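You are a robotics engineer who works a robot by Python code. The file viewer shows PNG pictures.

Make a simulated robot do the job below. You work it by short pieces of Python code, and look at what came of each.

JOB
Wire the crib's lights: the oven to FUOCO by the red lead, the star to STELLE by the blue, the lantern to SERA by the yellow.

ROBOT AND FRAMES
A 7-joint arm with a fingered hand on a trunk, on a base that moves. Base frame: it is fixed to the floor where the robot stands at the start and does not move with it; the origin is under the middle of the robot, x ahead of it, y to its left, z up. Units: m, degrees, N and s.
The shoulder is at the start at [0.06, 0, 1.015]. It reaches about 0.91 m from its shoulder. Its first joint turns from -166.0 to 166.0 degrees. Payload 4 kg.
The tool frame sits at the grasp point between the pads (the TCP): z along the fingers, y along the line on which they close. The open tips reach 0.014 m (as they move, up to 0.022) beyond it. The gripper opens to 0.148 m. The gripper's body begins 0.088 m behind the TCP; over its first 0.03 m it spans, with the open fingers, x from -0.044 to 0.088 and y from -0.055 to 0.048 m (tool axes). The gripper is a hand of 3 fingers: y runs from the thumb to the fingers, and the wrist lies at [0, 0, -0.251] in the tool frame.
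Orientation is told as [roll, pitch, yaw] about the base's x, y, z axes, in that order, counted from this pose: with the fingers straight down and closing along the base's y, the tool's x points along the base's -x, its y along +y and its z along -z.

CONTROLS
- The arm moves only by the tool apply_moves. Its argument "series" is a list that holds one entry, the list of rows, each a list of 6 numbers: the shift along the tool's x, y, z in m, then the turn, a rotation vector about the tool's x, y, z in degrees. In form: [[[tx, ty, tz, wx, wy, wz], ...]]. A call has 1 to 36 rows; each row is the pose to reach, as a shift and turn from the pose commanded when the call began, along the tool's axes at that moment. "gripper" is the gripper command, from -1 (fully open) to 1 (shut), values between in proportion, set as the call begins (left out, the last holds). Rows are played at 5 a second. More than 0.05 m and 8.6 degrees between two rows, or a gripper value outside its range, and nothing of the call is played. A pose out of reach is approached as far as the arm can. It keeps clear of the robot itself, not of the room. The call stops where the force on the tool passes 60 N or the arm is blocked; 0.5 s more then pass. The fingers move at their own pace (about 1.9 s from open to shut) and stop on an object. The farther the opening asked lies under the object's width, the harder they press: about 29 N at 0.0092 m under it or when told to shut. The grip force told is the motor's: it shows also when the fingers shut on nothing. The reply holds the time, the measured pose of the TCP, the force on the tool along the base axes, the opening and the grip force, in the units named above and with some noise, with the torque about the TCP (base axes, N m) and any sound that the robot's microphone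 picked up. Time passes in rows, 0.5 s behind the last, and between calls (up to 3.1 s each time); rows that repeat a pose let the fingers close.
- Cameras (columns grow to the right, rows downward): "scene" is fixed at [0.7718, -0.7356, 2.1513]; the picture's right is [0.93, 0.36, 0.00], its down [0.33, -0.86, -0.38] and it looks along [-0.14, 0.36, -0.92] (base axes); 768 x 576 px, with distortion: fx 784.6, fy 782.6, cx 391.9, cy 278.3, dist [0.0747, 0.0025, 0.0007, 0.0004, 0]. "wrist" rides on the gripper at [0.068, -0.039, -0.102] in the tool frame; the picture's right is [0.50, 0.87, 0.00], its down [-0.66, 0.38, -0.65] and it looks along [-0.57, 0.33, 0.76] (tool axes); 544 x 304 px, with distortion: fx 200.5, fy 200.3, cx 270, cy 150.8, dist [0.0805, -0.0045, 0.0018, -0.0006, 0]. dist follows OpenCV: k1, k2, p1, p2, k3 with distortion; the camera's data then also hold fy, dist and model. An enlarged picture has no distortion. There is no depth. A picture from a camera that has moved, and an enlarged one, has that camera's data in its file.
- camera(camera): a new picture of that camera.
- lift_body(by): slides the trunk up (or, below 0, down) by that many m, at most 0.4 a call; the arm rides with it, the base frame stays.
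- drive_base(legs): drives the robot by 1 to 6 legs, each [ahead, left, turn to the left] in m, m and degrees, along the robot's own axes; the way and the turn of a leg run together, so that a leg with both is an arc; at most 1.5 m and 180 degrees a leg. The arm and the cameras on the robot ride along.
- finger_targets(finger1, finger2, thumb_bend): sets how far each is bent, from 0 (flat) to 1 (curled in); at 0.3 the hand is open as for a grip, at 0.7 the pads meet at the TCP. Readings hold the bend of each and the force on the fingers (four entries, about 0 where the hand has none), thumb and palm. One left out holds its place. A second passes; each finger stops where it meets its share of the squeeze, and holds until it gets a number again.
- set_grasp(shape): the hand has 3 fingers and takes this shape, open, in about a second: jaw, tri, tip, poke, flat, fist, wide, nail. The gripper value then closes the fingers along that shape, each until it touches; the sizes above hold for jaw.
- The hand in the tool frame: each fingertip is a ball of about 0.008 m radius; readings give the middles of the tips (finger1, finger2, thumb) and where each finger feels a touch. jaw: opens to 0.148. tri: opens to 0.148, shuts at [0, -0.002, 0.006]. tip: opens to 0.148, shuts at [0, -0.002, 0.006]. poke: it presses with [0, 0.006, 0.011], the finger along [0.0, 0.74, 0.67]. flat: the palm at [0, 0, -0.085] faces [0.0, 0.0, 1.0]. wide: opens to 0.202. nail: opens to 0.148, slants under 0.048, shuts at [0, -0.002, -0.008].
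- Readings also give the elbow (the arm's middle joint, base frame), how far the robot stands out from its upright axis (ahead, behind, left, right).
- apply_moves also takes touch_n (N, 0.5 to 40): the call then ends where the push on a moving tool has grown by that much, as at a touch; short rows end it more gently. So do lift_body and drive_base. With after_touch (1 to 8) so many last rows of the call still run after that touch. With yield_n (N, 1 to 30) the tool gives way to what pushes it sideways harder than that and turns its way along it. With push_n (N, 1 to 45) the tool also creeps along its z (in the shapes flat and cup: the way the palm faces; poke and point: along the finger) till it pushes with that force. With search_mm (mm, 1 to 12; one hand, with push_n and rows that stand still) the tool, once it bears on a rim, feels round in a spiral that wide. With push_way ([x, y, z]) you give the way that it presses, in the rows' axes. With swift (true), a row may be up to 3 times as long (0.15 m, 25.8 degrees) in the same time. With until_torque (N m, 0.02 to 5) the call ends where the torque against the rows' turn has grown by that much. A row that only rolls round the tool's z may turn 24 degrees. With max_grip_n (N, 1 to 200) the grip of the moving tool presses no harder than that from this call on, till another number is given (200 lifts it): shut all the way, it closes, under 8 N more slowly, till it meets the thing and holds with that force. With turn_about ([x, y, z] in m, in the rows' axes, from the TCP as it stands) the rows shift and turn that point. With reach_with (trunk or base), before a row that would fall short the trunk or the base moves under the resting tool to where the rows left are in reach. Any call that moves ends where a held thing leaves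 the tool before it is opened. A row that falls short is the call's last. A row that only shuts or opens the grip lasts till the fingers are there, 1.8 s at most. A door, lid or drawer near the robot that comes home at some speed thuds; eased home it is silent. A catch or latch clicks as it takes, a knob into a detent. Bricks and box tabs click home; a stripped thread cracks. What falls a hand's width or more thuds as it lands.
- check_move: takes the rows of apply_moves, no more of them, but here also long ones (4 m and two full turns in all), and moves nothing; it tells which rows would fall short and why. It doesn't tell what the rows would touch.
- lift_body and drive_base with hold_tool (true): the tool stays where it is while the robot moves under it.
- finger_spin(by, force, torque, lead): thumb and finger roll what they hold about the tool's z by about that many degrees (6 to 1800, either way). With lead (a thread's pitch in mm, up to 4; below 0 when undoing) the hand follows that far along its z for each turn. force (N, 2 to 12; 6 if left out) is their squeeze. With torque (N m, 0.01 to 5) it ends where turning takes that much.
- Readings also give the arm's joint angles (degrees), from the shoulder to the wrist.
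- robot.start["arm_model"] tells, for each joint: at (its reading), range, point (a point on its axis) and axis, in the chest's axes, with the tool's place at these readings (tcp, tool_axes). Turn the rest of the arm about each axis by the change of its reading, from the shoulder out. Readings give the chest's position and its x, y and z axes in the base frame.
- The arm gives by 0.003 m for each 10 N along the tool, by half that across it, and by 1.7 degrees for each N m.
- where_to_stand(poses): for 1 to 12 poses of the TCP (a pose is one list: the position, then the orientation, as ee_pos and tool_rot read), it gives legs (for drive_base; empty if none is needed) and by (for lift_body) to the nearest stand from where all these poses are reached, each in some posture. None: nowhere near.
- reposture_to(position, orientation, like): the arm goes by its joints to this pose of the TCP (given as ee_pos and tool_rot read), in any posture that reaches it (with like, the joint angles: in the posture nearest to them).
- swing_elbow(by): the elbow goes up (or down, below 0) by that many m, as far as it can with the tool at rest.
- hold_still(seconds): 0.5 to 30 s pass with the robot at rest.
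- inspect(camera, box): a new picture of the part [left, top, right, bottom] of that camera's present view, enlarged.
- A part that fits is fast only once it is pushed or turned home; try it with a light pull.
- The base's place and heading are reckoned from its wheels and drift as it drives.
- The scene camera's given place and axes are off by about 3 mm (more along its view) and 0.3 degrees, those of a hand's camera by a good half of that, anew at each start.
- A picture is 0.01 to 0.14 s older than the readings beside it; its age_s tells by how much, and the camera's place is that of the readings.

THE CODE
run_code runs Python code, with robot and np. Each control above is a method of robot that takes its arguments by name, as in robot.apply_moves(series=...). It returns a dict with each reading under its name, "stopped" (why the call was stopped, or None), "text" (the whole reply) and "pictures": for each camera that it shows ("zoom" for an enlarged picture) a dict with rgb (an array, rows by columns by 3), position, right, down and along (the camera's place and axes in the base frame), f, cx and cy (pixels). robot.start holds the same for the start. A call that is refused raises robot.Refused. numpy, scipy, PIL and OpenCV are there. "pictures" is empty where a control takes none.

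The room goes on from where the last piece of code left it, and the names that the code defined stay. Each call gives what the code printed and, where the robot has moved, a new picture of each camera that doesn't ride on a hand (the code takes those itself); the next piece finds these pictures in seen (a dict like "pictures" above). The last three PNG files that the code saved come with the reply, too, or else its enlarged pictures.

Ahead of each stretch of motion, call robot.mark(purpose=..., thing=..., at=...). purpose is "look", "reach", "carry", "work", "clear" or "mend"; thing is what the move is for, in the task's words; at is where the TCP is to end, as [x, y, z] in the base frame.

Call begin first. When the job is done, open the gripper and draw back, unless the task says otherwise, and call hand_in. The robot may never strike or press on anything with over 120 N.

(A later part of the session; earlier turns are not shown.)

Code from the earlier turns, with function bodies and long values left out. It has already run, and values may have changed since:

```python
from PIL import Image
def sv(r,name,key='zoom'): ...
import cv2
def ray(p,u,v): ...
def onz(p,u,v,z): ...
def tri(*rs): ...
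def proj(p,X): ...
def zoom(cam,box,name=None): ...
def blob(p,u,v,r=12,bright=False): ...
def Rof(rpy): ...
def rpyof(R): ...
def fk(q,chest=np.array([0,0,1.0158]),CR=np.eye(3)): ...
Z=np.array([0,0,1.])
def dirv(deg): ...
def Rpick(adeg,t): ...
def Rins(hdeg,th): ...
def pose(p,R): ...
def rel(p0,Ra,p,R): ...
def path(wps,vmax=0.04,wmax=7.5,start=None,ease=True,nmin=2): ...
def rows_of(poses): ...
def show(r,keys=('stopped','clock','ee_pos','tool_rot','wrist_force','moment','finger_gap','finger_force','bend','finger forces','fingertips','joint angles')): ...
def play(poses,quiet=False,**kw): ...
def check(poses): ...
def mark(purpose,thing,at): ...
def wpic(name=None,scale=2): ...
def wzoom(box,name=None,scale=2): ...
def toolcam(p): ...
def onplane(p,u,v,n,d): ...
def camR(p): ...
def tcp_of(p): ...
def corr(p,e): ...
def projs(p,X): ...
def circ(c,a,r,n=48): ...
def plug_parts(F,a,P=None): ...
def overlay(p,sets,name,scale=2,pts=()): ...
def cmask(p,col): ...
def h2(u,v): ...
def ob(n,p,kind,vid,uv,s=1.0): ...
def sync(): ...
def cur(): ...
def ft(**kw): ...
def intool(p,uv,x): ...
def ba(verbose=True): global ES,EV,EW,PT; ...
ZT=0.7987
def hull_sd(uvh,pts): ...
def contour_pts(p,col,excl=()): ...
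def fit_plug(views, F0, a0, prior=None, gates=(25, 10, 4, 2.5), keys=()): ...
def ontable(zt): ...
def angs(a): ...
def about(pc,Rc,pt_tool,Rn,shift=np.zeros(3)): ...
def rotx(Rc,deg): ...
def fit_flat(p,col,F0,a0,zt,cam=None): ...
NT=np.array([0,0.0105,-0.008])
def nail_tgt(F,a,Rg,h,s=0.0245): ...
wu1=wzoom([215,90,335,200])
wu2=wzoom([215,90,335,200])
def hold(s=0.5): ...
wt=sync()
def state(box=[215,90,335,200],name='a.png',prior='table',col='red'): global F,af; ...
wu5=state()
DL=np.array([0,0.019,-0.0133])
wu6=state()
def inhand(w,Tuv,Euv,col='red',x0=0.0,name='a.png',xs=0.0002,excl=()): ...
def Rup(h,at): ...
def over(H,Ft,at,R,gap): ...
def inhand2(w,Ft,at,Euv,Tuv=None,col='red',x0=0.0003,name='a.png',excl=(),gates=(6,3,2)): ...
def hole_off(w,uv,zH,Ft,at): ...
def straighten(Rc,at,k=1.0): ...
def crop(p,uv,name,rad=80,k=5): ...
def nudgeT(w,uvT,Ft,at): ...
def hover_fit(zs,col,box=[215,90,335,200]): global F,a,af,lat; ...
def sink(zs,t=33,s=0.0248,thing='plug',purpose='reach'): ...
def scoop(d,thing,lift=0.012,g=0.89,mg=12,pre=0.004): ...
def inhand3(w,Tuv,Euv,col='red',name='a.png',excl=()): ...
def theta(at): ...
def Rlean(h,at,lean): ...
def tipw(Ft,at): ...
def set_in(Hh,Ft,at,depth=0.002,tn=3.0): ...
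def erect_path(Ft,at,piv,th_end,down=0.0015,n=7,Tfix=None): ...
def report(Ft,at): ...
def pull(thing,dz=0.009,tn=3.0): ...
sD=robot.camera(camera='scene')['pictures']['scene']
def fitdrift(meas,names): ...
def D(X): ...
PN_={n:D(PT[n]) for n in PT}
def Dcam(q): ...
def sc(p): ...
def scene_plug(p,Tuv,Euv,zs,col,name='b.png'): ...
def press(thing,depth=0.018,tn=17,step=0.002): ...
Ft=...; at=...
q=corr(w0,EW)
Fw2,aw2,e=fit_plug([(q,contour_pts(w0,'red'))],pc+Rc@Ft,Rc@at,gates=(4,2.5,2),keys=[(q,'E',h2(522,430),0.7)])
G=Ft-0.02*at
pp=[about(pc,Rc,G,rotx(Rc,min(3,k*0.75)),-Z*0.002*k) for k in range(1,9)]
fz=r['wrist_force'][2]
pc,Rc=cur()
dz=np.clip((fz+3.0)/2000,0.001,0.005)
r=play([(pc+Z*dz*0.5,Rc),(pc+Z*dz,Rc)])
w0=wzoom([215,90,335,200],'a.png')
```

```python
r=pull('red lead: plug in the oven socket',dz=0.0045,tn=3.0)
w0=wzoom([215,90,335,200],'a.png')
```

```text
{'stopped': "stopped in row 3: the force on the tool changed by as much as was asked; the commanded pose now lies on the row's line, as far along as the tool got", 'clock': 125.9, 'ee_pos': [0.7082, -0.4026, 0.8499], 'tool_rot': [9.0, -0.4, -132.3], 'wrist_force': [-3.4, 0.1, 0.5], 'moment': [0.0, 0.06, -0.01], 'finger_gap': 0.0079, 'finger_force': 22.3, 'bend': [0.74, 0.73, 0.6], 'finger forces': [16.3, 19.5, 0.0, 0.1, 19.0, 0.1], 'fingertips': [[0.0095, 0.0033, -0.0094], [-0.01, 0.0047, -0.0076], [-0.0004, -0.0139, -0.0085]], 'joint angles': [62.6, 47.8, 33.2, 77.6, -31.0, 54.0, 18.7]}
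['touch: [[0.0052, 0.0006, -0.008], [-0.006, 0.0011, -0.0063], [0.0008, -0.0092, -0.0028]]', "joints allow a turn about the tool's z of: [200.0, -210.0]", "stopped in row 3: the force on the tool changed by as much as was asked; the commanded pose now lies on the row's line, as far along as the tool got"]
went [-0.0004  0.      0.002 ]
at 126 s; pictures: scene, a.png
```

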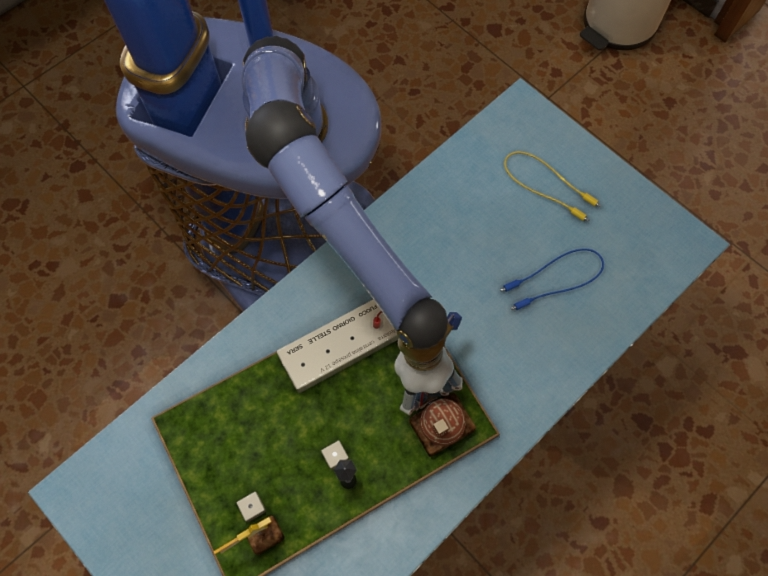

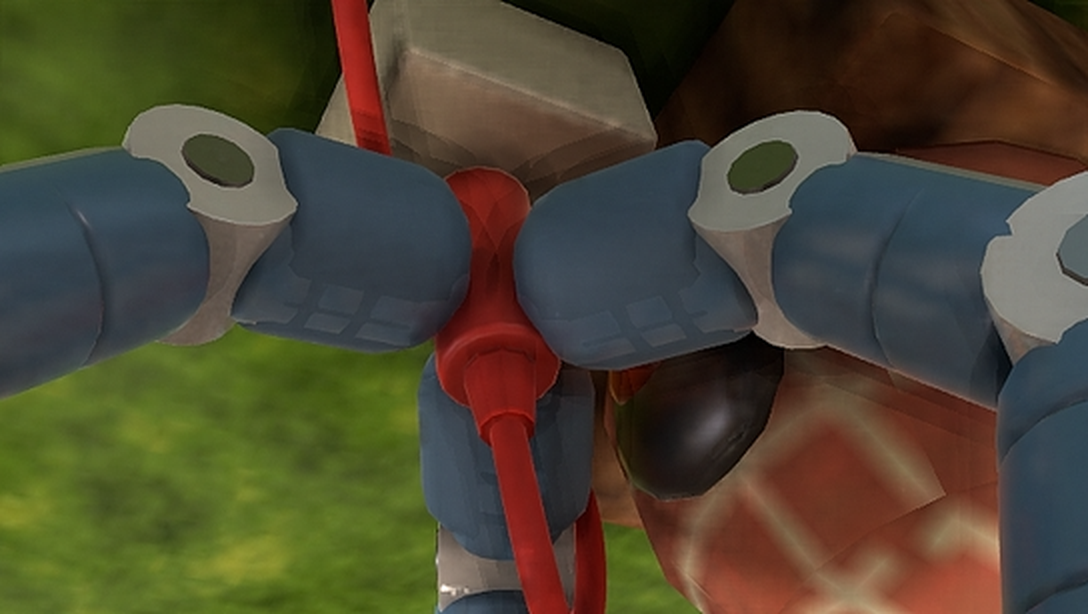

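```python
import os
print(sorted(os.listdir('.'))[-30:], len(os.listdir('.')))
for k,v in list(globals().items()):
    if isinstance(v,dict) and 'rgb' in v and v['position'][2]<1.5 and v['position'][2]>0.5:
        try:
            p_,R_=tcp_of(v);print(k,v['rgb'].shape,round(v['f']),np.round(p_,4),np.round(rpyof(R_),1))
        except Exception as ex: pass
sb=zoom('scene',[490,235,618,331],'a.png')
sy=zoom('scene',[490,140,618,236],'b.png')
O=np.array([0.6015,-0.216,0]);U=dirv(50.6);V=dirv(-39.4)
def uv(X):return np.round([(np.array(X)-O)@U,(np.array(X)-O)@V],4)
def W(u,v,z):return O+u*U+v*V+z*Z
q=sc(sD)
for px in ((58,987),(1042,157),(1460,489),(830,1150)):
    X=onz(q,*h2(*px),ZT);print(X,uv(X))
for n in ('ALBA','FUOCO','STELLE','SERA','oven','lantern','star'):print(n,PN_[n],uv(PN_[n]))
for px in ((303,835),(810,568),(996,868)):print(uv(onz(q,*h2(*px),0.8125)))
```

```text
['.link', '.mark', '.new', '.shown', 'a.png', 'b.png', 'c.png', 'now.json', 'pics', 'printed.txt'] 10
w0 (307, 544, 3) 563 [ 0.706  -0.4035  0.8511] [   9.    -0.4 -132.3]
wz1 (307, 544, 3) 565 [ 0.3392 -0.2623  1.1018] [-0.1  0.   0. ]
wz2 (307, 544, 3) 624 [ 0.3392 -0.2623  1.1018] [-0.1  0.   0. ]
wz3 (307, 544, 3) 714 [ 0.3392 -0.2623  1.1018] [-0.1  0.   0. ]
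w (307, 544, 3) 1375 [ 0.7022 -0.402   0.842 ] [  29.4    1.  -132.2]
q (307, 544, 3) 563 [ 0.71   -0.4031  0.8542] [  11.7    0.1 -132.3]
hz3 (307, 544, 3) 482 [ 0.3392 -0.2623  1.1018] [-0.1  0.   0. ]
w1 (304, 544, 3) 200 [ 0.5673 -0.1178  0.8772] [-49.9  -0.1  10.1]
wa (307, 544, 3) 619 [ 0.5673 -0.1178  0.8772] [-49.9  -0.1  10.1]
wb (307, 544, 3) 536 [ 0.5673 -0.1178  0.8772] [-49.9  -0.1  10.1]
wc (307, 544, 3) 494 [ 0.5673 -0.1178  0.8772] [-49.9  -0.1  10.1]
wS (304, 544, 3) 200 [ 0.3392 -0.2623  1.1018] [-0.1  0.   0. ]
wd (307, 544, 3) 1340 [ 0.5673 -0.1178  0.8772] [-49.9  -0.1  10.1]
w2 (307, 544, 3) 1370 [ 0.7097 -0.4071  0.8671] [  31.9   -0.  -131.9]
wa2 (307, 544, 3) 686 [ 0.5767 -0.132   0.8235] [-60.    0.2   9.9]
w3 (304, 544, 3) 200 [ 0.5765 -0.131   0.8183] [-60.1   0.2   9.9]
wa3 (307, 544, 3) 687 [ 0.5765 -0.131   0.8183] [-60.1   0.2   9.9]
w4 (304, 544, 3) 200 [ 0.5757 -0.1308  0.8192] [-60.3   0.1   9.9]
wa4 (307, 544, 3) 687 [ 0.5757 -0.1308  0.8192] [-60.3   0.1   9.9]
w5 (304, 544, 3) 200 [ 0.5744 -0.1331  0.8212] [-57.    0.3   9.4]
wa5 (307, 544, 3) 687 [ 0.5744 -0.1331  0.8212] [-57.    0.3   9.4]
w6 (304, 544, 3) 200 [ 0.5727 -0.1308  0.8203] [-57.    0.2   9.4]
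wa6 (307, 544, 3) 687 [ 0.5727 -0.1308  0.8203] [-57.    0.2   9.4]
wa7 (307, 544, 3) 687 [ 0.5735 -0.1321  0.8164] [-57.1   0.3   9.4]
w8 (304, 544, 3) 200 [ 0.574  -0.1308  0.816 ] [-57.    0.2   9.6]
wa8 (307, 544, 3) 687 [ 0.574  -0.1308  0.816 ] [-57.    0.2   9.6]
w9 (304, 544, 3) 200 [ 0.5725 -0.1306  0.8358] [-57.1   0.3   9.3]
wa9 (307, 544, 3) 687 [ 0.5725 -0.1306  0.8358] [-57.1   0.3   9.3]
wz (307, 544, 3) 1375 [ 0.7121 -0.4075  0.8535] [  12.1    0.1 -132.2]
wn0 (304, 544, 3) 200 [ 0.5719 -0.1385  0.8595] [0.1 0.3 9.9]
wn1 (304, 544, 3) 200 [ 0.5719 -0.1369  0.8416] [0.  0.1 9.6]
wn2 (307, 544, 3) 563 [ 0.5719 -0.1369  0.8416] [0.  0.1 9.6]
wn3 (307, 544, 3) 620 [ 0.5719 -0.1369  0.8416] [0.  0.1 9.6]
wn4 (307, 544, 3) 578 [ 0.5719 -0.1369  0.8416] [0.  0.1 9.6]
wn5 (307, 544, 3) 882 [ 0.5719 -0.1369  0.8416] [0.  0.1 9.6]
wn6 (307, 544, 3) 472 [ 0.5719 -0.1369  0.8416] [0.  0.1 9.6]
q0 (304, 544, 3) 200 [ 0.5706 -0.1389  0.8586] [0.  0.4 9.9]
wt (304, 544, 3) 200 [ 0.5718 -0.1329  0.8067] [-30.2  -0.   15.7]
wt1 (307, 544, 3) 563 [ 0.5704 -0.1382  0.8237] [-6.7 -0.1  9.2]
wt2 (307, 544, 3) 563 [ 0.5681 -0.137   0.8159] [-6.7 -0.3  9.3]
q1 (307, 544, 3) 563 [ 0.5688 -0.1387  0.8224] [-6.8 -0.   9.2]
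wt3 (307, 544, 3) 563 [ 0.5691 -0.1369  0.8145] [-2.3 -0.2  9.1]
wt4 (307, 544, 3) 563 [ 0.57   -0.1329  0.8186] [-6.3  0.3 14.3]
wt5 (307, 544, 3) 563 [ 0.57   -0.1321  0.8161] [-6.3  0.1 14.3]
wt6 (307, 544, 3) 563 [ 0.5704 -0.1317  0.8155] [-4.9  0.1 14.4]
wu1 (307, 544, 3) 563 [ 0.5733 -0.1347  0.8186] [-29.9   0.1  15.8]
wu2 (307, 544, 3) 563 [ 0.5725 -0.1317  0.8054] [-29.9   0.2  15.7]
wu3 (307, 544, 3) 563 [ 0.5724 -0.1342  0.8086] [-30.2  -0.1  15.7]
wu4 (307, 544, 3) 563 [ 0.5718 -0.1329  0.8067] [-30.2  -0.   15.7]
wu5 (307, 544, 3) 563 [ 0.5718 -0.1327  0.8065] [-32.9  -0.3  15.8]
wu6 (307, 544, 3) 563 [ 0.5714 -0.1324  0.8157] [-52.8  -0.1  15.9]
wv1 (307, 544, 3) 563 [ 0.5717 -0.1309  0.8481] [-52.8  -0.2  15.9]
wv2 (307, 544, 3) 478 [ 0.5716 -0.1309  0.848 ] [-52.8  -0.1  15.9]
wv3 (307, 544, 3) 1233 [ 0.5716 -0.1309  0.848 ] [-52.8  -0.1  15.9]
ww (304, 544, 3) 200 [ 0.5812 -0.3269  0.8868] [ 15.   -0.7 -60.1]
wx1 (307, 544, 3) 687 [ 0.5812 -0.3269  0.8868] [ 15.   -0.7 -60.1]
wx2 (307, 544, 3) 801 [ 0.5812 -0.3269  0.8868] [ 15.   -0.7 -60.1]
wx3 (307, 544, 3) 1049 [ 0.5812 -0.3269  0.8868] [ 15.   -0.7 -60.1]
wx4 (307, 544, 3) 1766 [ 0.5812 -0.3269  0.8868] [ 15.   -0.7 -60.1]
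wx5 (307, 544, 3) 687 [ 0.5825 -0.326   0.8743] [ 15.9   1.8 -60.1]
wx6 (307, 544, 3) 1762 [ 0.5825 -0.326   0.8743] [ 15.9   1.8 -60.1]
wx7 (307, 544, 3) 687 [ 0.5818 -0.3274  0.8627] [ 15.8   1.8 -60.2]
wy (304, 544, 3) 200 [ 0.5818 -0.3274  0.8627] [ 15.8   1.8 -60.2]
wy1 (307, 544, 3) 417 [ 0.5818 -0.3274  0.8627] [ 15.8   1.8 -60.2]
wy2 (307, 544, 3) 563 [ 0.6277 -0.2902  0.8672] [-33.1  -0.1  32.5]
wy3 (307, 544, 3) 563 [ 0.63   -0.2941  0.8528] [-33.    0.1  35.3]
wy4 (307, 544, 3) 563 [ 0.6302 -0.2909  0.8706] [-52.9  -0.3  35.3]
wz1_ (307, 544, 3) 563 [ 0.5918 -0.322   0.8768] [ 31.9   1.3 -59.4]
wz2_ (307, 544, 3) 1375 [ 0.5918 -0.322   0.8768] [ 31.9   1.3 -59.4]
wz3_ (307, 544, 3) 1375 [ 0.5953 -0.3193  0.8625] [ 32.    1.4 -59.3]
wz4_ (307, 544, 3) 563 [ 0.5953 -0.3193  0.8625] [ 32.    1.4 -59.3]
wz5_ (307, 544, 3) 563 [ 0.5867 -0.3239  0.8657] [ 12.3   1.7 -59.1]
wz6_ (307, 544, 3) 1370 [ 0.5867 -0.3239  0.8657] [ 12.3   1.7 -59.1]
wz7_ (307, 544, 3) 563 [ 0.5871 -0.3248  0.8637] [ 12.2   1.7 -59.2]
wz8_ (307, 544, 3) 1370 [ 0.5871 -0.3248  0.8637] [ 12.2   1.7 -59.2]
wz9 (307, 544, 3) 563 [ 0.5883 -0.3225  0.8635] [ 24.7   1.8 -59.1]
wA (307, 544, 3) 563 [ 0.5896 -0.3239  0.8647] [ 24.7   1.8 -59.2]
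wB (307, 544, 3) 1370 [ 0.5874 -0.3239  0.8527] [ 24.8   1.7 -59.1]
wC (304, 544, 3) 200 [ 0.5777 -0.3074  0.9509] [ 12.2  -0.1 -80.1]
wD (304, 544, 3) 200 [ 0.5707 -0.3068  0.9517] [ 12.2   0.1 -80.2]
wE (307, 544, 3) 712 [ 0.5777 -0.3074  0.9509] [ 12.2  -0.1 -80.1]
qw (307, 544, 3) 423 [ 0.578  -0.3063  0.9496] [ 12.1   0.2 -80.2]
qb (307, 544, 3) 536 [ 0.5665 -0.1189  0.8762] [-50.   -0.1   9.8]
wC2 (304, 544, 3) 200 [ 0.5707 -0.3068  0.9517] [ 12.2   0.1 -80.2]
[ 0.1546 -0.7784  0.7987] [-0.7182  0.0117]
[0.6632 0.3042 0.7987] [ 0.4412 -0.2825]
[1.1396 0.0801 0.7987] [0.5704 0.2278]
[ 0.7896 -0.6758  0.7987] [-0.2359  0.4372]
ALBA [ 0.6164 -0.284   0.8444] [-0.0432  0.0547]
FUOCO [ 0.5859 -0.3212  0.8445] [-0.0912  0.0547]
STELLE [ 0.5249 -0.3952  0.8443] [-0.1871  0.0545]
SERA [ 0.4945 -0.4324  0.8444] [-0.2351  0.0546]
oven [ 0.7048 -0.4033  0.8368] [-0.0792  0.1987]
lantern [ 0.6025 -0.5519  0.8371] [-0.259  0.214]
star [ 0.5079 -0.675   0.8369] [-0.4141  0.219 ]
[-0.4977 -0.0003]
[-0.0008  0.0011]
[-0.0022  0.3167]
at 126 s; pictures: a.png, b.png
```

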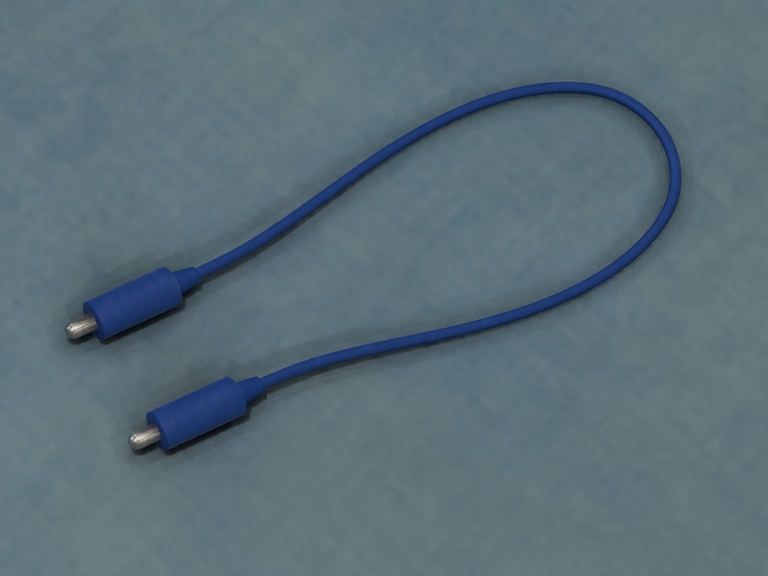

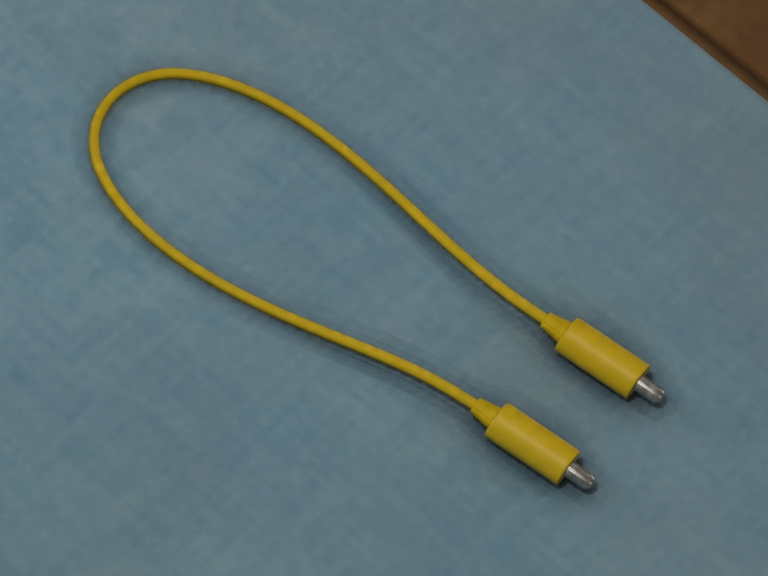

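```python
Image.fromarray(wt['rgb']).resize((1088,608),Image.LANCZOS).save('a.png')
im=np.vstack([np.hstack([wu1['rgb'],wu2['rgb']]),np.hstack([wu5['rgb'],wu6['rgb']])]);Image.fromarray(im).save('b.png')
print(len(os.listdir('pics')),sorted(os.listdir('pics'))[:5])
Fb1,ab1=scene_plug(sb,(76,331),(199,274),ZT,'blue',None)
Fb2,ab2=scene_plug(sb,(139,440),(262,384),ZT,'blue',None)
Fy1,ay1=scene_plug(sy,(658,396),(543,318),ZT,'yellow',None)
Fy2,ay2=scene_plug(sy,(589,482),(473,404),ZT,'yellow',None)
```

```text
576 ['000_scene.json', '000_scene.png', '000_wrist.json', '000_wrist.png', '001_scene.json']
scene plug [ 0.7762 -0.1573  0.8052] (-134.0, 0.0) [(164, 0.98)] len 0.043354921303946935
scene plug [ 0.8052 -0.185   0.8052] (-134.1, 0.0) [(156, 1.02)] len 0.04278406492643335
scene plug [0.8855 0.073  0.8052] (-18.5, 0.0) [(160, 0.92)] len 0.04450306700407062
scene plug [0.8729 0.0351 0.8052] (-18.0, 0.0) [(161, 0.91)] len 0.0443972082385206
at 126 s; pictures: a.png, b.png
```

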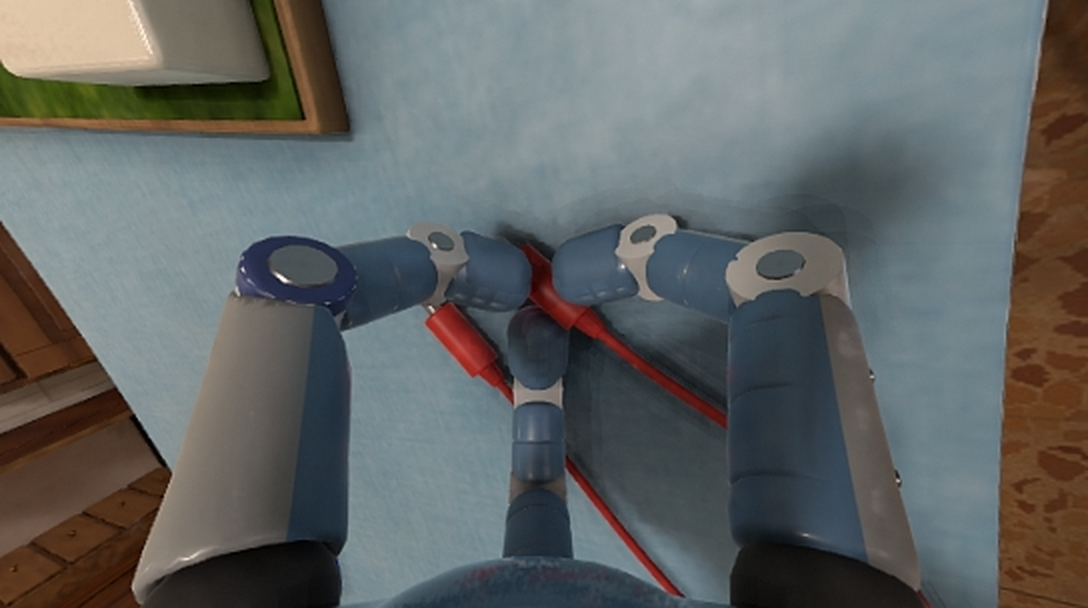

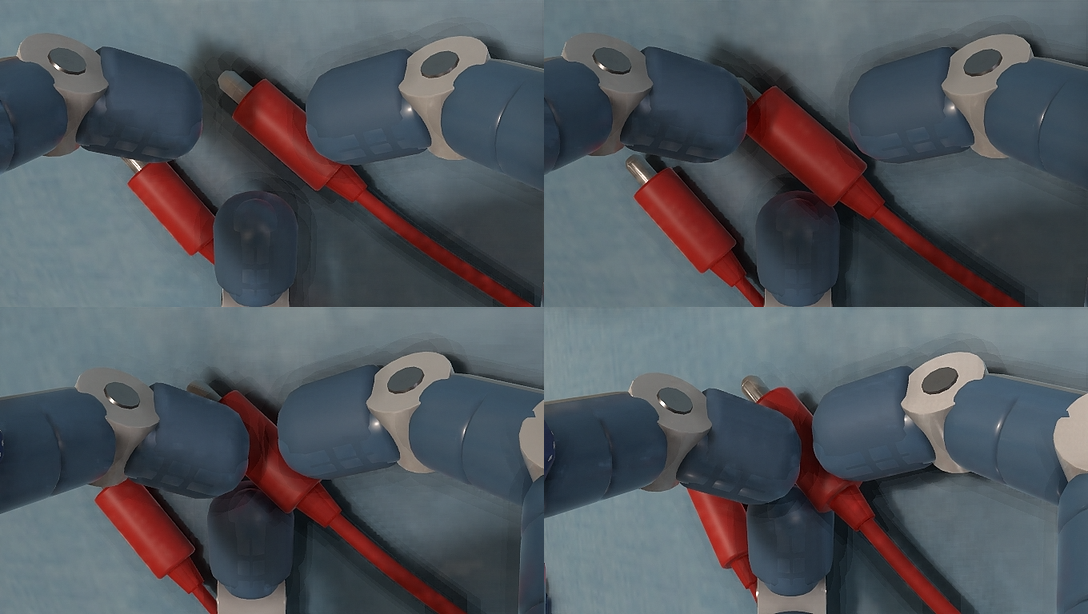

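```python
for nm,p,Tuv,Euv in (('wu1',wu1,(133,160),None),('wu2',wu2,(633-544,162),(742-544,287)),('wu5',wu5,None,(199,590-307))):
    q=corr(p,EW);pc_,Rc_=tcp_of(p);a_=Rc_[:,2].copy();a_[2]=0;a_/=np.linalg.norm(a_);l_=np.cross(Z,a_);m=pc_+Rc_@NT
    for k,x in (('T',Tuv),('E',Euv)):
        if x: X=onz(q,*x,ZT+0.0065);print(nm,k,X,'along,lat from fingertips',(X-m)@a_,(X-m)@l_)
    print('tip height',m[2]-ZT)
```

```text
wu1 T [ 0.6198 -0.151   0.8052] along,lat from fingertips 0.04134720535435191 0.040424517052538016
tip height 0.021600773722062705
wu2 T [ 0.6197 -0.1538  0.8052] along,lat from fingertips 0.04695464515034981 0.039758856984617286
wu2 E [ 0.615  -0.1088  0.8052] along,lat from fingertips 0.0023617076509702237 0.04709643938937262
tip height 0.008404510591855874
wu5 E [ 0.614  -0.1104  0.8052] along,lat from fingertips 0.0036769441058821226 0.04669911624536537
tip height 0.008814354113548029
at 126 s; pictures: none, as the robot has not moved
```

```python
sync();pc,Rc=cur();hv=dirv(138)
F,af=Fb1.copy(),ab1.copy();a=af.copy();a[2]=0;a/=np.linalg.norm(a);lat=np.cross(Z,a);ad=angs(a)[0]%360
def tgt_yaw(F,a,Rg,h,s=0.025,l=0.0):
    m=F-s*a+l*np.cross(Z,a);m[2]=h;return m-Rg@NT
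Rg=Rpick(ad+20,33);hov=tgt_yaw(F,a,Rg,ZT+0.024,l=-0.0015)
lead=[(pc+0.001*hv+Z*0.0005,Rc),(pc+0.006*hv+Z*0.004,Rc),(pc+0.015*hv+Z*0.012,Rc)]
wps=[(pc+0.028*hv+Z*0.045,Rpick(142,-8)),(np.array([0.715,-0.305,0.945]),Rpick(180,6)),(hov+np.array([-0.006,-0.018,0.05]),Rpick(ad+8,28)),(hov,Rg)]
pp=lead+path(wps,vmax=0.035,wmax=7.5,start=lead[-1]);print(len(pp));check(pp)
R0=Rpick(ad,33);p0=nail_tgt(F,a,R0,ZT+0.008)
for k in (12,16,20):
    check(pp+[(p0,R0),about(p0,R0,DL,rotx(R0,k),Z*0.012)])
```

```text
21
every row is in reach
fingertips at the last pose, as now bent (base frame): [[0.785, -0.139, 0.828], [0.803, -0.147, 0.827], [0.787, -0.157, 0.837]]
every row is in reach
fingertips at the last pose, as now bent (base frame): [[0.787, -0.136, 0.827], [0.801, -0.149, 0.826], [0.784, -0.152, 0.839]]
every row is in reach
fingertips at the last pose, as now bent (base frame): [[0.788, -0.136, 0.828], [0.801, -0.149, 0.827], [0.785, -0.151, 0.841]]
every row is in reach
fingertips at the last pose, as now bent (base frame): [[0.788, -0.135, 0.829], [0.802, -0.149, 0.828], [0.786, -0.15, 0.843]]
at 126 s; pictures: scene
```

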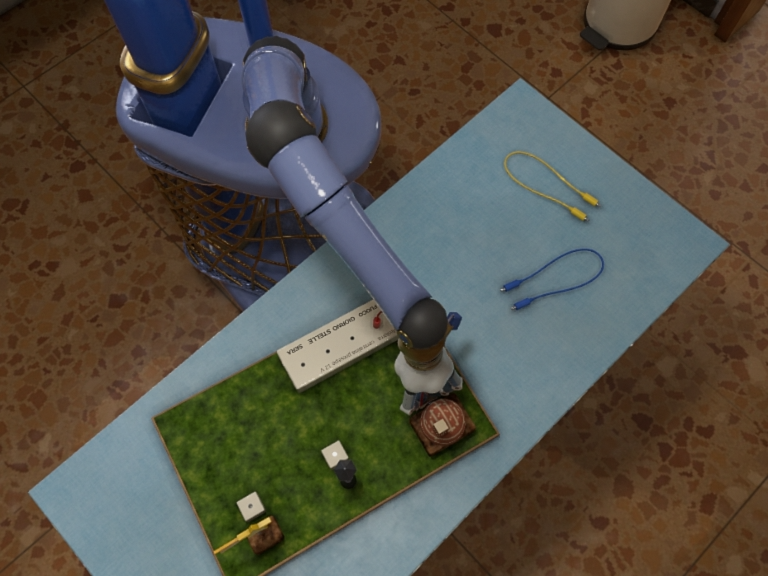

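```python
def leave(h,thing,Rend=None,g=0.62,out=0.03,up=0.055):
    pc,Rc=cur();hv=dirv(h)
    lead=[(pc+0.001*hv+Z*0.0005,Rc),(pc+0.006*hv+Z*0.004,Rc),(pc+0.015*hv+Z*0.012,Rc)]
    end=pc+out*hv+Z*up
    pp=lead+path([(end,Rc if Rend is None else Rend)],vmax=0.018,start=lead[-1],ease=False)
    mark('clear',thing,end)
    r=play(pp,gripper=g);sync();return r
r=leave(138,'red lead: plug in the oven socket',Rpick(146,-6),g=0.62)
wpic('a.png');sz=zoom('scene',[350,290,470,440],'b.png')
```

```text
{'stopped': None, 'clock': 127.6, 'ee_pos': [0.6854, -0.3844, 0.9047], 'tool_rot': [6.3, 0.3, -124.0], 'wrist_force': [0.7, -0.7, -0.5], 'moment': [0.03, -0.01, -0.01], 'finger_gap': 0.0298, 'finger_force': 0.0, 'bend': [0.67, 0.67, 0.56], 'finger forces': [0.1, 0.1, 0.0, 0.1, 0.0, 0.1], 'fingertips': [[0.0196, 0.0108, -0.0078], [-0.0195, 0.0112, -0.0078], [-0.0003, -0.0228, -0.0077]], 'joint angles': [67.1, 41.8, 37.9, 79.4, -26.8, 61.4, 7.8]}
["joints allow a turn about the tool's z of: [210.0, -200.0]"]
at 128 s; pictures: scene, a.png, b.png
```

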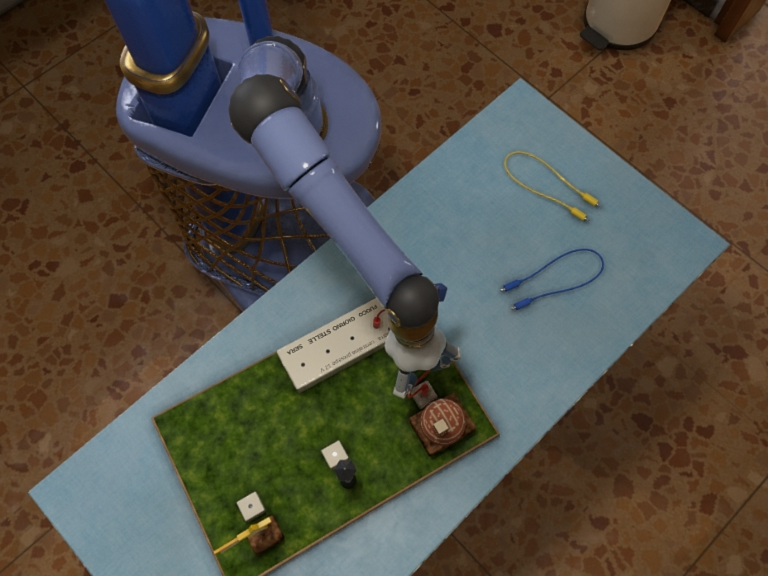

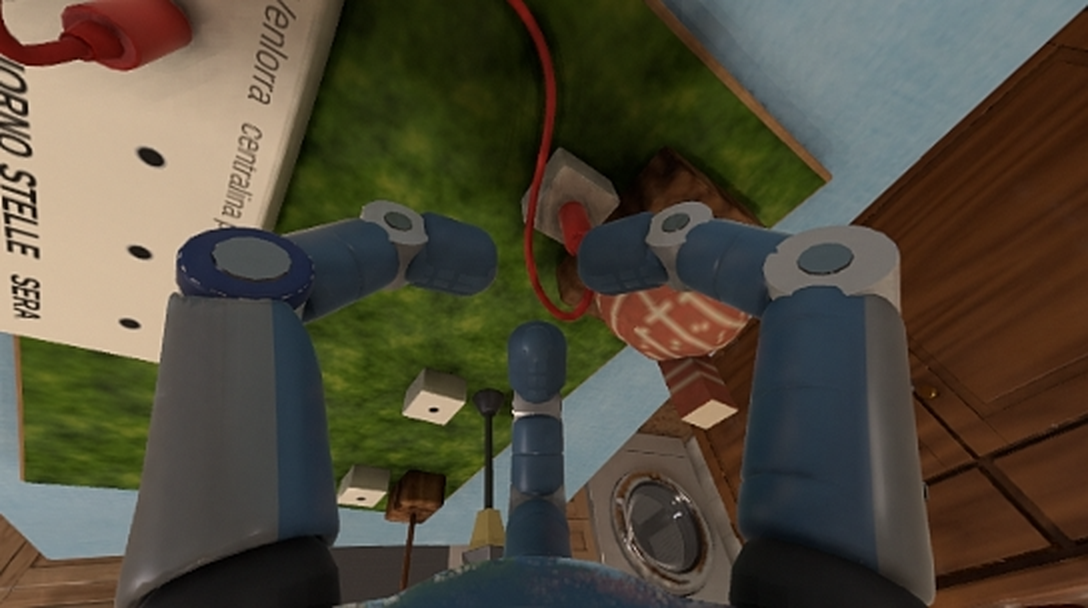

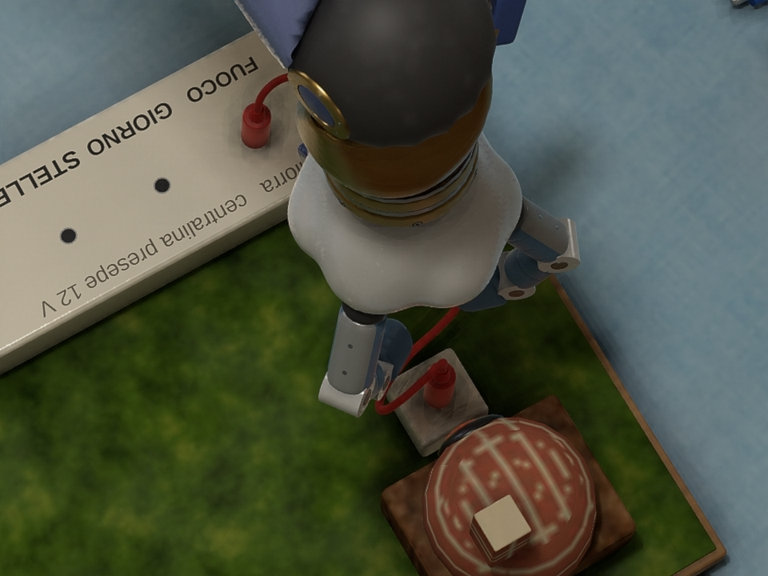

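```python
pc,Rc=cur()
wps=[(np.array([0.712,-0.305,0.948]),Rpick(183,7)),(hov+np.array([-0.006,-0.018,0.05]),Rpick(ad+8,28)),(hov,Rg)]
pp=path(wps,vmax=0.035,wmax=7.5);print(len(pp))
mark('reach','blue lead: first plug',hov)
r=play(pp,gripper=0.67)
w=hover_fit(ZT,'blue')
sz=zoom('scene',[340,220,580,400],'b.png');wpic('c.png');
```

```text
16
{'stopped': None, 'clock': 131.1, 'ee_pos': [0.7882, -0.1498, 0.8231], 'tool_rot': [-33.1, 0.3, -23.8], 'wrist_force': [0.6, -0.7, -0.4], 'moment': [-0.01, 0.0, 0.06], 'finger_gap': 0.024, 'finger_force': 0.1, 'bend': [0.69, 0.69, 0.57], 'finger forces': [0.0, 0.0, 0.0, 0.0, 0.0, 0.0], 'fingertips': [[0.018, 0.0101, -0.0083], [-0.016, 0.0107, -0.0086], [0.0003, -0.0202, -0.0078]], 'joint angles': [24.2, 58.7, 39.2, 73.6, -61.5, 85.5, -39.5]}
["joints allow a turn about the tool's z of: [270.0, -130.0]"]
tcp [ 0.7893 -0.1484  0.8203] [ 0.0144  0.3541 20.2562]
F [ 0.7738 -0.1544  0.8052] (-135.2, 0.0) [(137, 1.05)]
fingers ax,lat,h -0.027274731886628364 0.0009553509720040882 0.022926464395781276
at 131 s; pictures: scene, a.png, b.png, c.png
```

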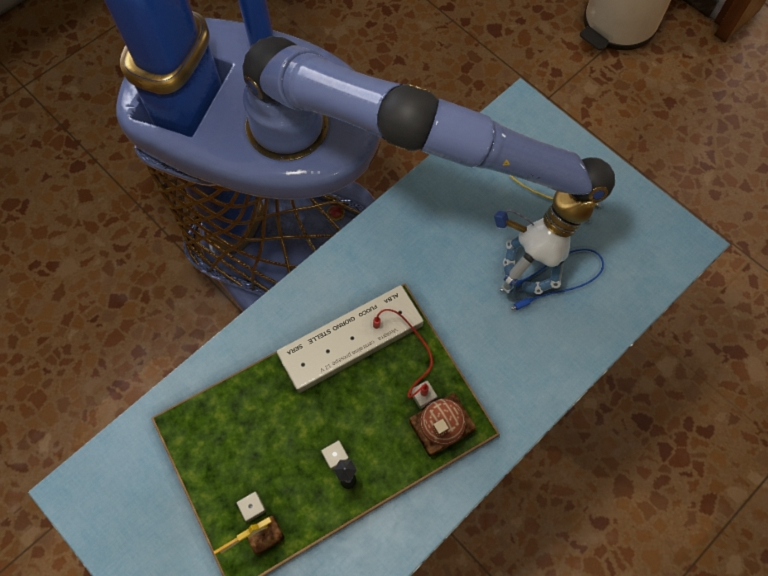

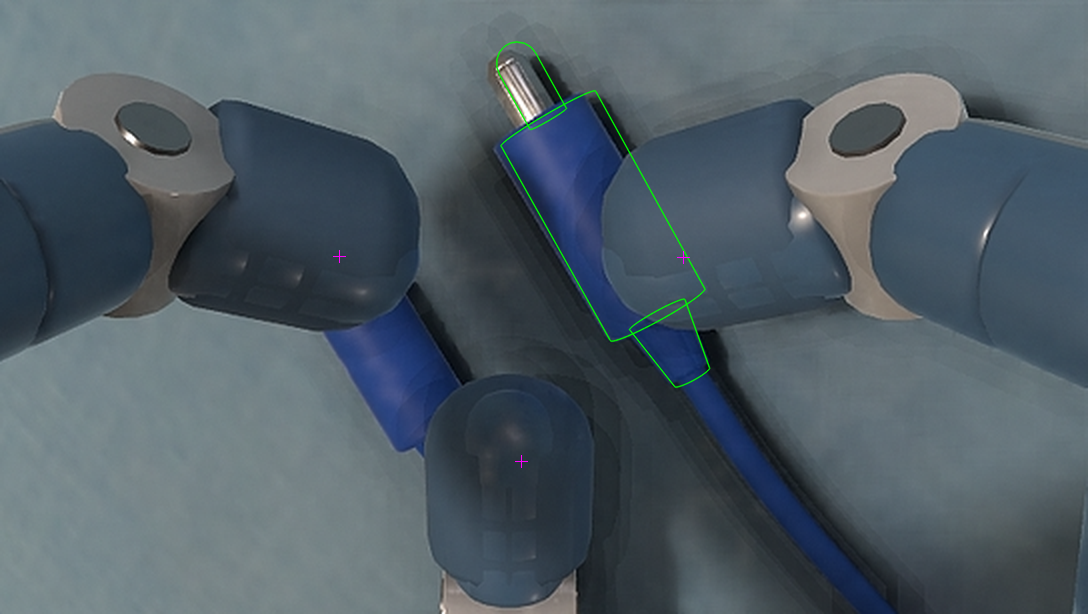

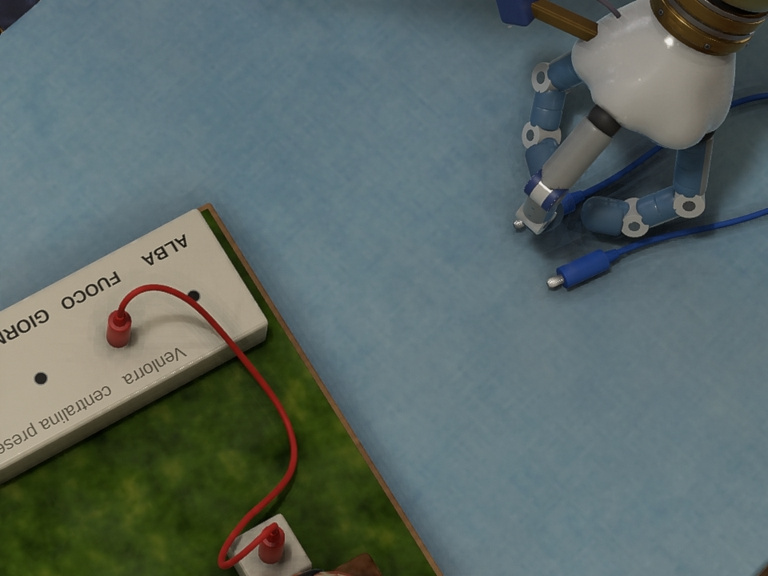

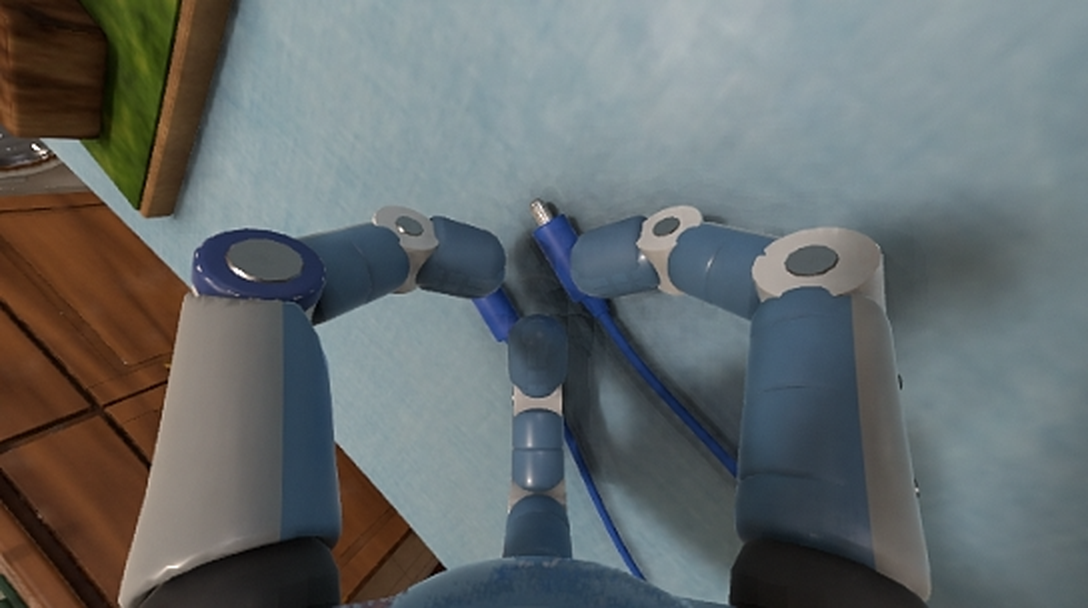

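```python
hsv=cv2.cvtColor(w['rgb'],cv2.COLOR_RGB2HSV)
for nm,(u,v) in dict(body=(270,80),body2=(285,120),edge=(258,85),relief=(340,178),cord=(385,245),finger=(170,100),finger2=(255,230),table=(225,110),nb=(195,185)).items():print(nm,hsv[v,u])
Image.fromarray((cmask(w,'blue')*255).astype(np.uint8)).resize((1088,614)).save('b.png')
pc,Rc=cur();print(hov,pc,r['ee_pos'])
q=corr(w,EW)
Ff,aff,e=fit_plug([(q,contour_pts(w,'blue',excl=[(296,70,400,168)]))],F,af,prior=lambda F,a:[a[2]/0.001],gates=(5,3,2),keys=[(q,'T',h2(509,70),0.4)]);print(Ff,angs(aff),e)
overlay(q,plug_parts(Ff,aff),'a.png')
```

```text
body [114 118 140]
body2 [111 173 115]
edge [111 169  74]
relief [111 181 104]
cord [110 179  91]
finger [104  94  81]
finger2 [103  81  60]
table [102  41  62]
nb [113 141 130]
[ 0.7871 -0.1503  0.8217] [ 0.7893 -0.1484  0.8203] [0.7882, -0.1498, 0.8231]
[ 0.7735 -0.1543  0.8059] (-134.8, 0.0) [(117, 0.87)]
at 131 s; pictures: b.png, a.png
```

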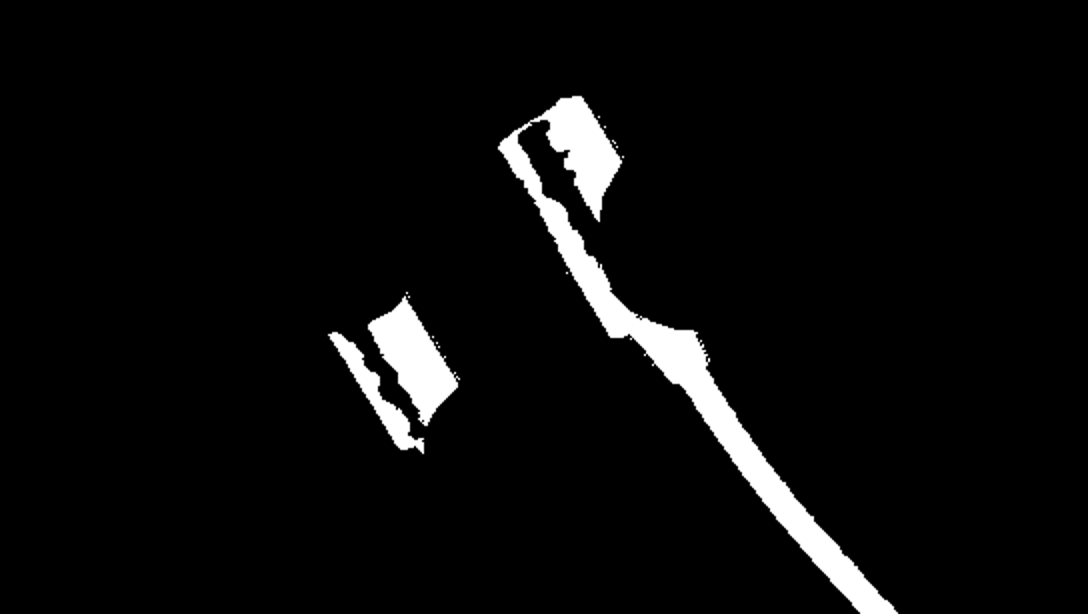

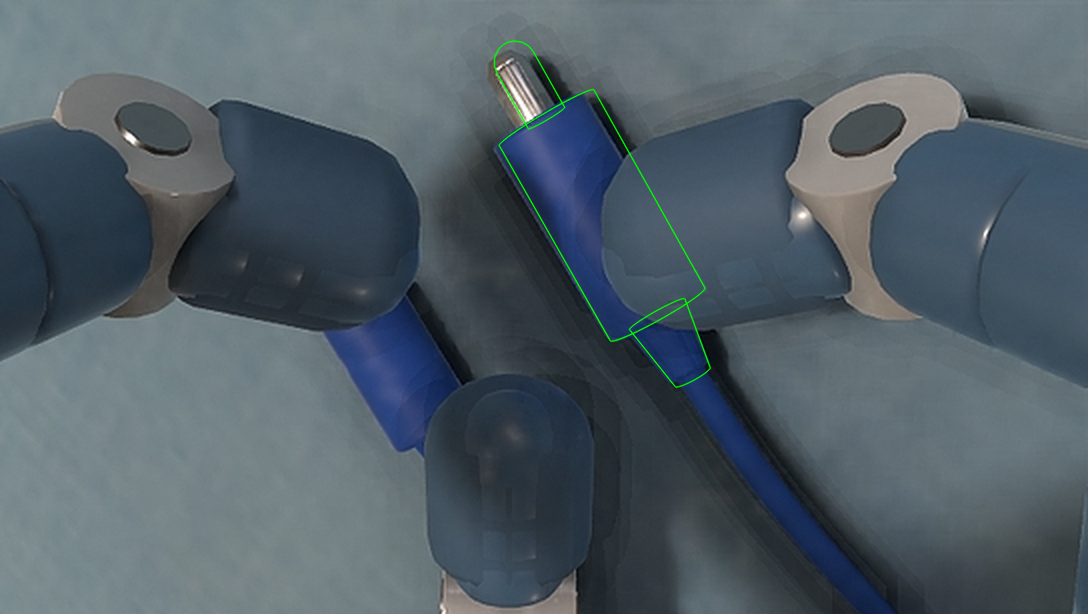

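```python
def cmask(p,col):
    hsv=cv2.cvtColor(p['rgb'],cv2.COLOR_RGB2HSV).astype(int);H,Sa,V=hsv[...,0],hsv[...,1],hsv[...,2]
    if col=='red':return ((H<7)|(H>170))&(Sa>130)&(V>35)
    if col=='blue':return (((H>107)&(Sa>135))|((H>110)&(Sa>60)&(V>70)))&(H<128)&(V>25)
    if col=='yellow':return (H>18)&(H<32)&(Sa>140)&(V>70)
Image.fromarray((cmask(w,'blue')*255).astype(np.uint8)).resize((1088,614)).save('b.png')
Ff,aff,e=fit_plug([(q,contour_pts(w,'blue',excl=[(296,70,400,168)]))],F,af,prior=lambda F,a:[a[2]/0.001],gates=(8,5,3,2),keys=[(q,'T',h2(509,70),0.4)]);print(Ff,angs(aff),e)
overlay(q,plug_parts(Ff,aff),'a.png')
for dz in (0,-0.0013):
    F2,a2,e=fit_plug([(q,contour_pts(w,'blue',excl=[(296,70,400,168)]))],Ff,aff,prior=lambda F,a:[a[2]/0.001,(F[2]-ZT-0.0065-dz)/0.00005],gates=(5,3,2),keys=[(q,'T',h2(509,70),0.4)]);print(dz,F2,angs(a2),e)
```

```text
[ 0.7743 -0.1552  0.8057] (-133.2, 0.0) [(142, 0.84)]
0 [ 0.7745 -0.1554  0.8052] (-133.1, 0.0) [(139, 0.83)]
-0.0013 [ 0.7749 -0.156   0.8039] (-133.4, 0.0) [(132, 0.86)]
at 131 s; pictures: b.png, a.png
```

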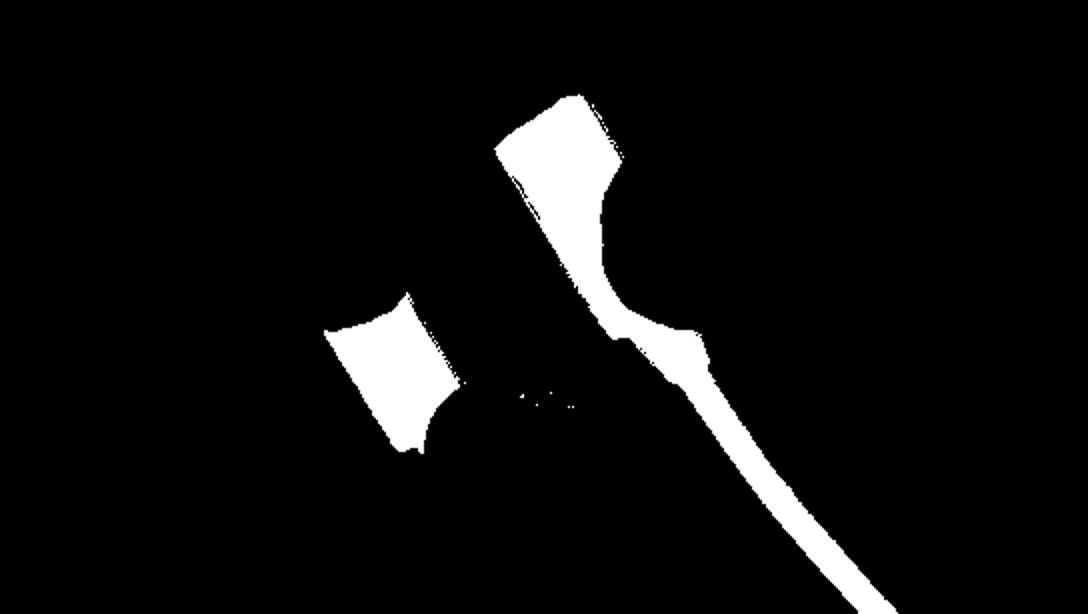

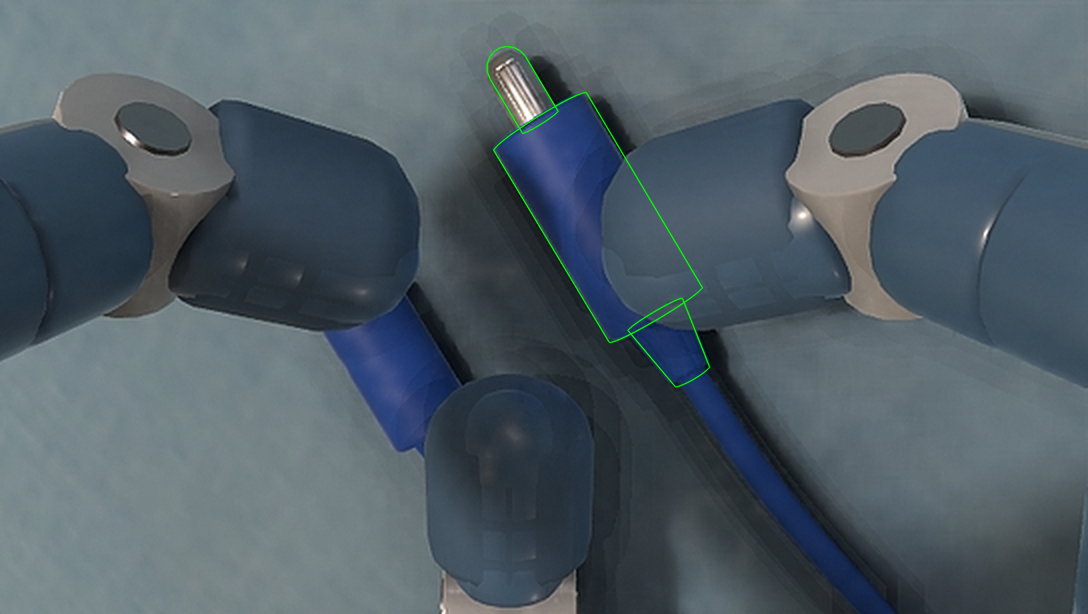

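```python
F=np.array([0.7747,-0.1557,ZT+0.0065]);af=dirv(-133.3);a=af.copy();lat=np.cross(Z,a);ad=226.7
def sink_yaw(zs,off,l0,thing,h0=0.009):
    pc,Rc=cur();ad=angs(a)[0];R1=Rpick(ad+off,33)
    p1=tgt_yaw(F,a,R1,zs+h0,l=l0);dz=pc[2]-p1[2]
    pp=[(p1+Z*dz*k,R1) for k in (0.7,0.38,0.1)]
    for k in (0.7,0.33,0.0):
        Rk=Rpick(ad+off*k,33);pp.append((tgt_yaw(F,a,Rk,zs+h0,s=0.025,l=l0*k),Rk))
    p2,R2=pp[-1]
    pp+=[(p2-Z*z,R2) for z in (0.002,0.004,0.006)]
    mark('reach',thing,p2)
    return play(pp,touch_n=3.0)
r=sink_yaw(ZT,19,-0.001,'blue lead: first plug')
w=hover_fit(ZT,'blue');sz=zoom('scene',[480,255,580,330],'b.png')
```

```text
{'stopped': "stopped in row 9: the force on the tool changed by as much as was asked; the commanded pose now lies on the row's line, as far along as the tool got", 'clock': 133.4, 'ee_pos': [0.783, -0.1461, 0.8067], 'tool_rot': [-32.6, -0.2, -43.4], 'wrist_force': [0.2, 1.0, 2.4], 'moment': [0.05, -0.02, 0.03], 'finger_gap': 0.024, 'finger_force': 0.0, 'bend': [0.69, 0.69, 0.57], 'finger forces': [1.5, 0.5, 0.0, 0.0, 0.0, 0.0], 'fingertips': [[0.0171, 0.01, -0.008], [-0.016, 0.0107, -0.0086], [0.0003, -0.0202, -0.0078]], 'joint angles': [22.6, 65.0, 38.0, 61.9, -55.1, 92.8, -28.8]}
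['touch: [[0.0175, 0.0166, -0.0011], [-0.0178, 0.0165, -0.0009], -]', "joints allow a turn about the tool's z of: [250.0, -150.0]", "stopped in row 9: the force on the tool changed by as much as was asked; the commanded pose now lies on the row's line, as far along as the tool got"]
tcp [ 0.7809 -0.1474  0.8068] [ 0.1431 -0.2647  0.5233]
F [ 0.7739 -0.1555  0.8052] (-133.7, 0.0) [(187, 0.88)]
fingers ax,lat,h -0.023876663056876628 -0.001175572353916094 0.009459100628936179
at 134 s; pictures: scene, a.png, b.png
```

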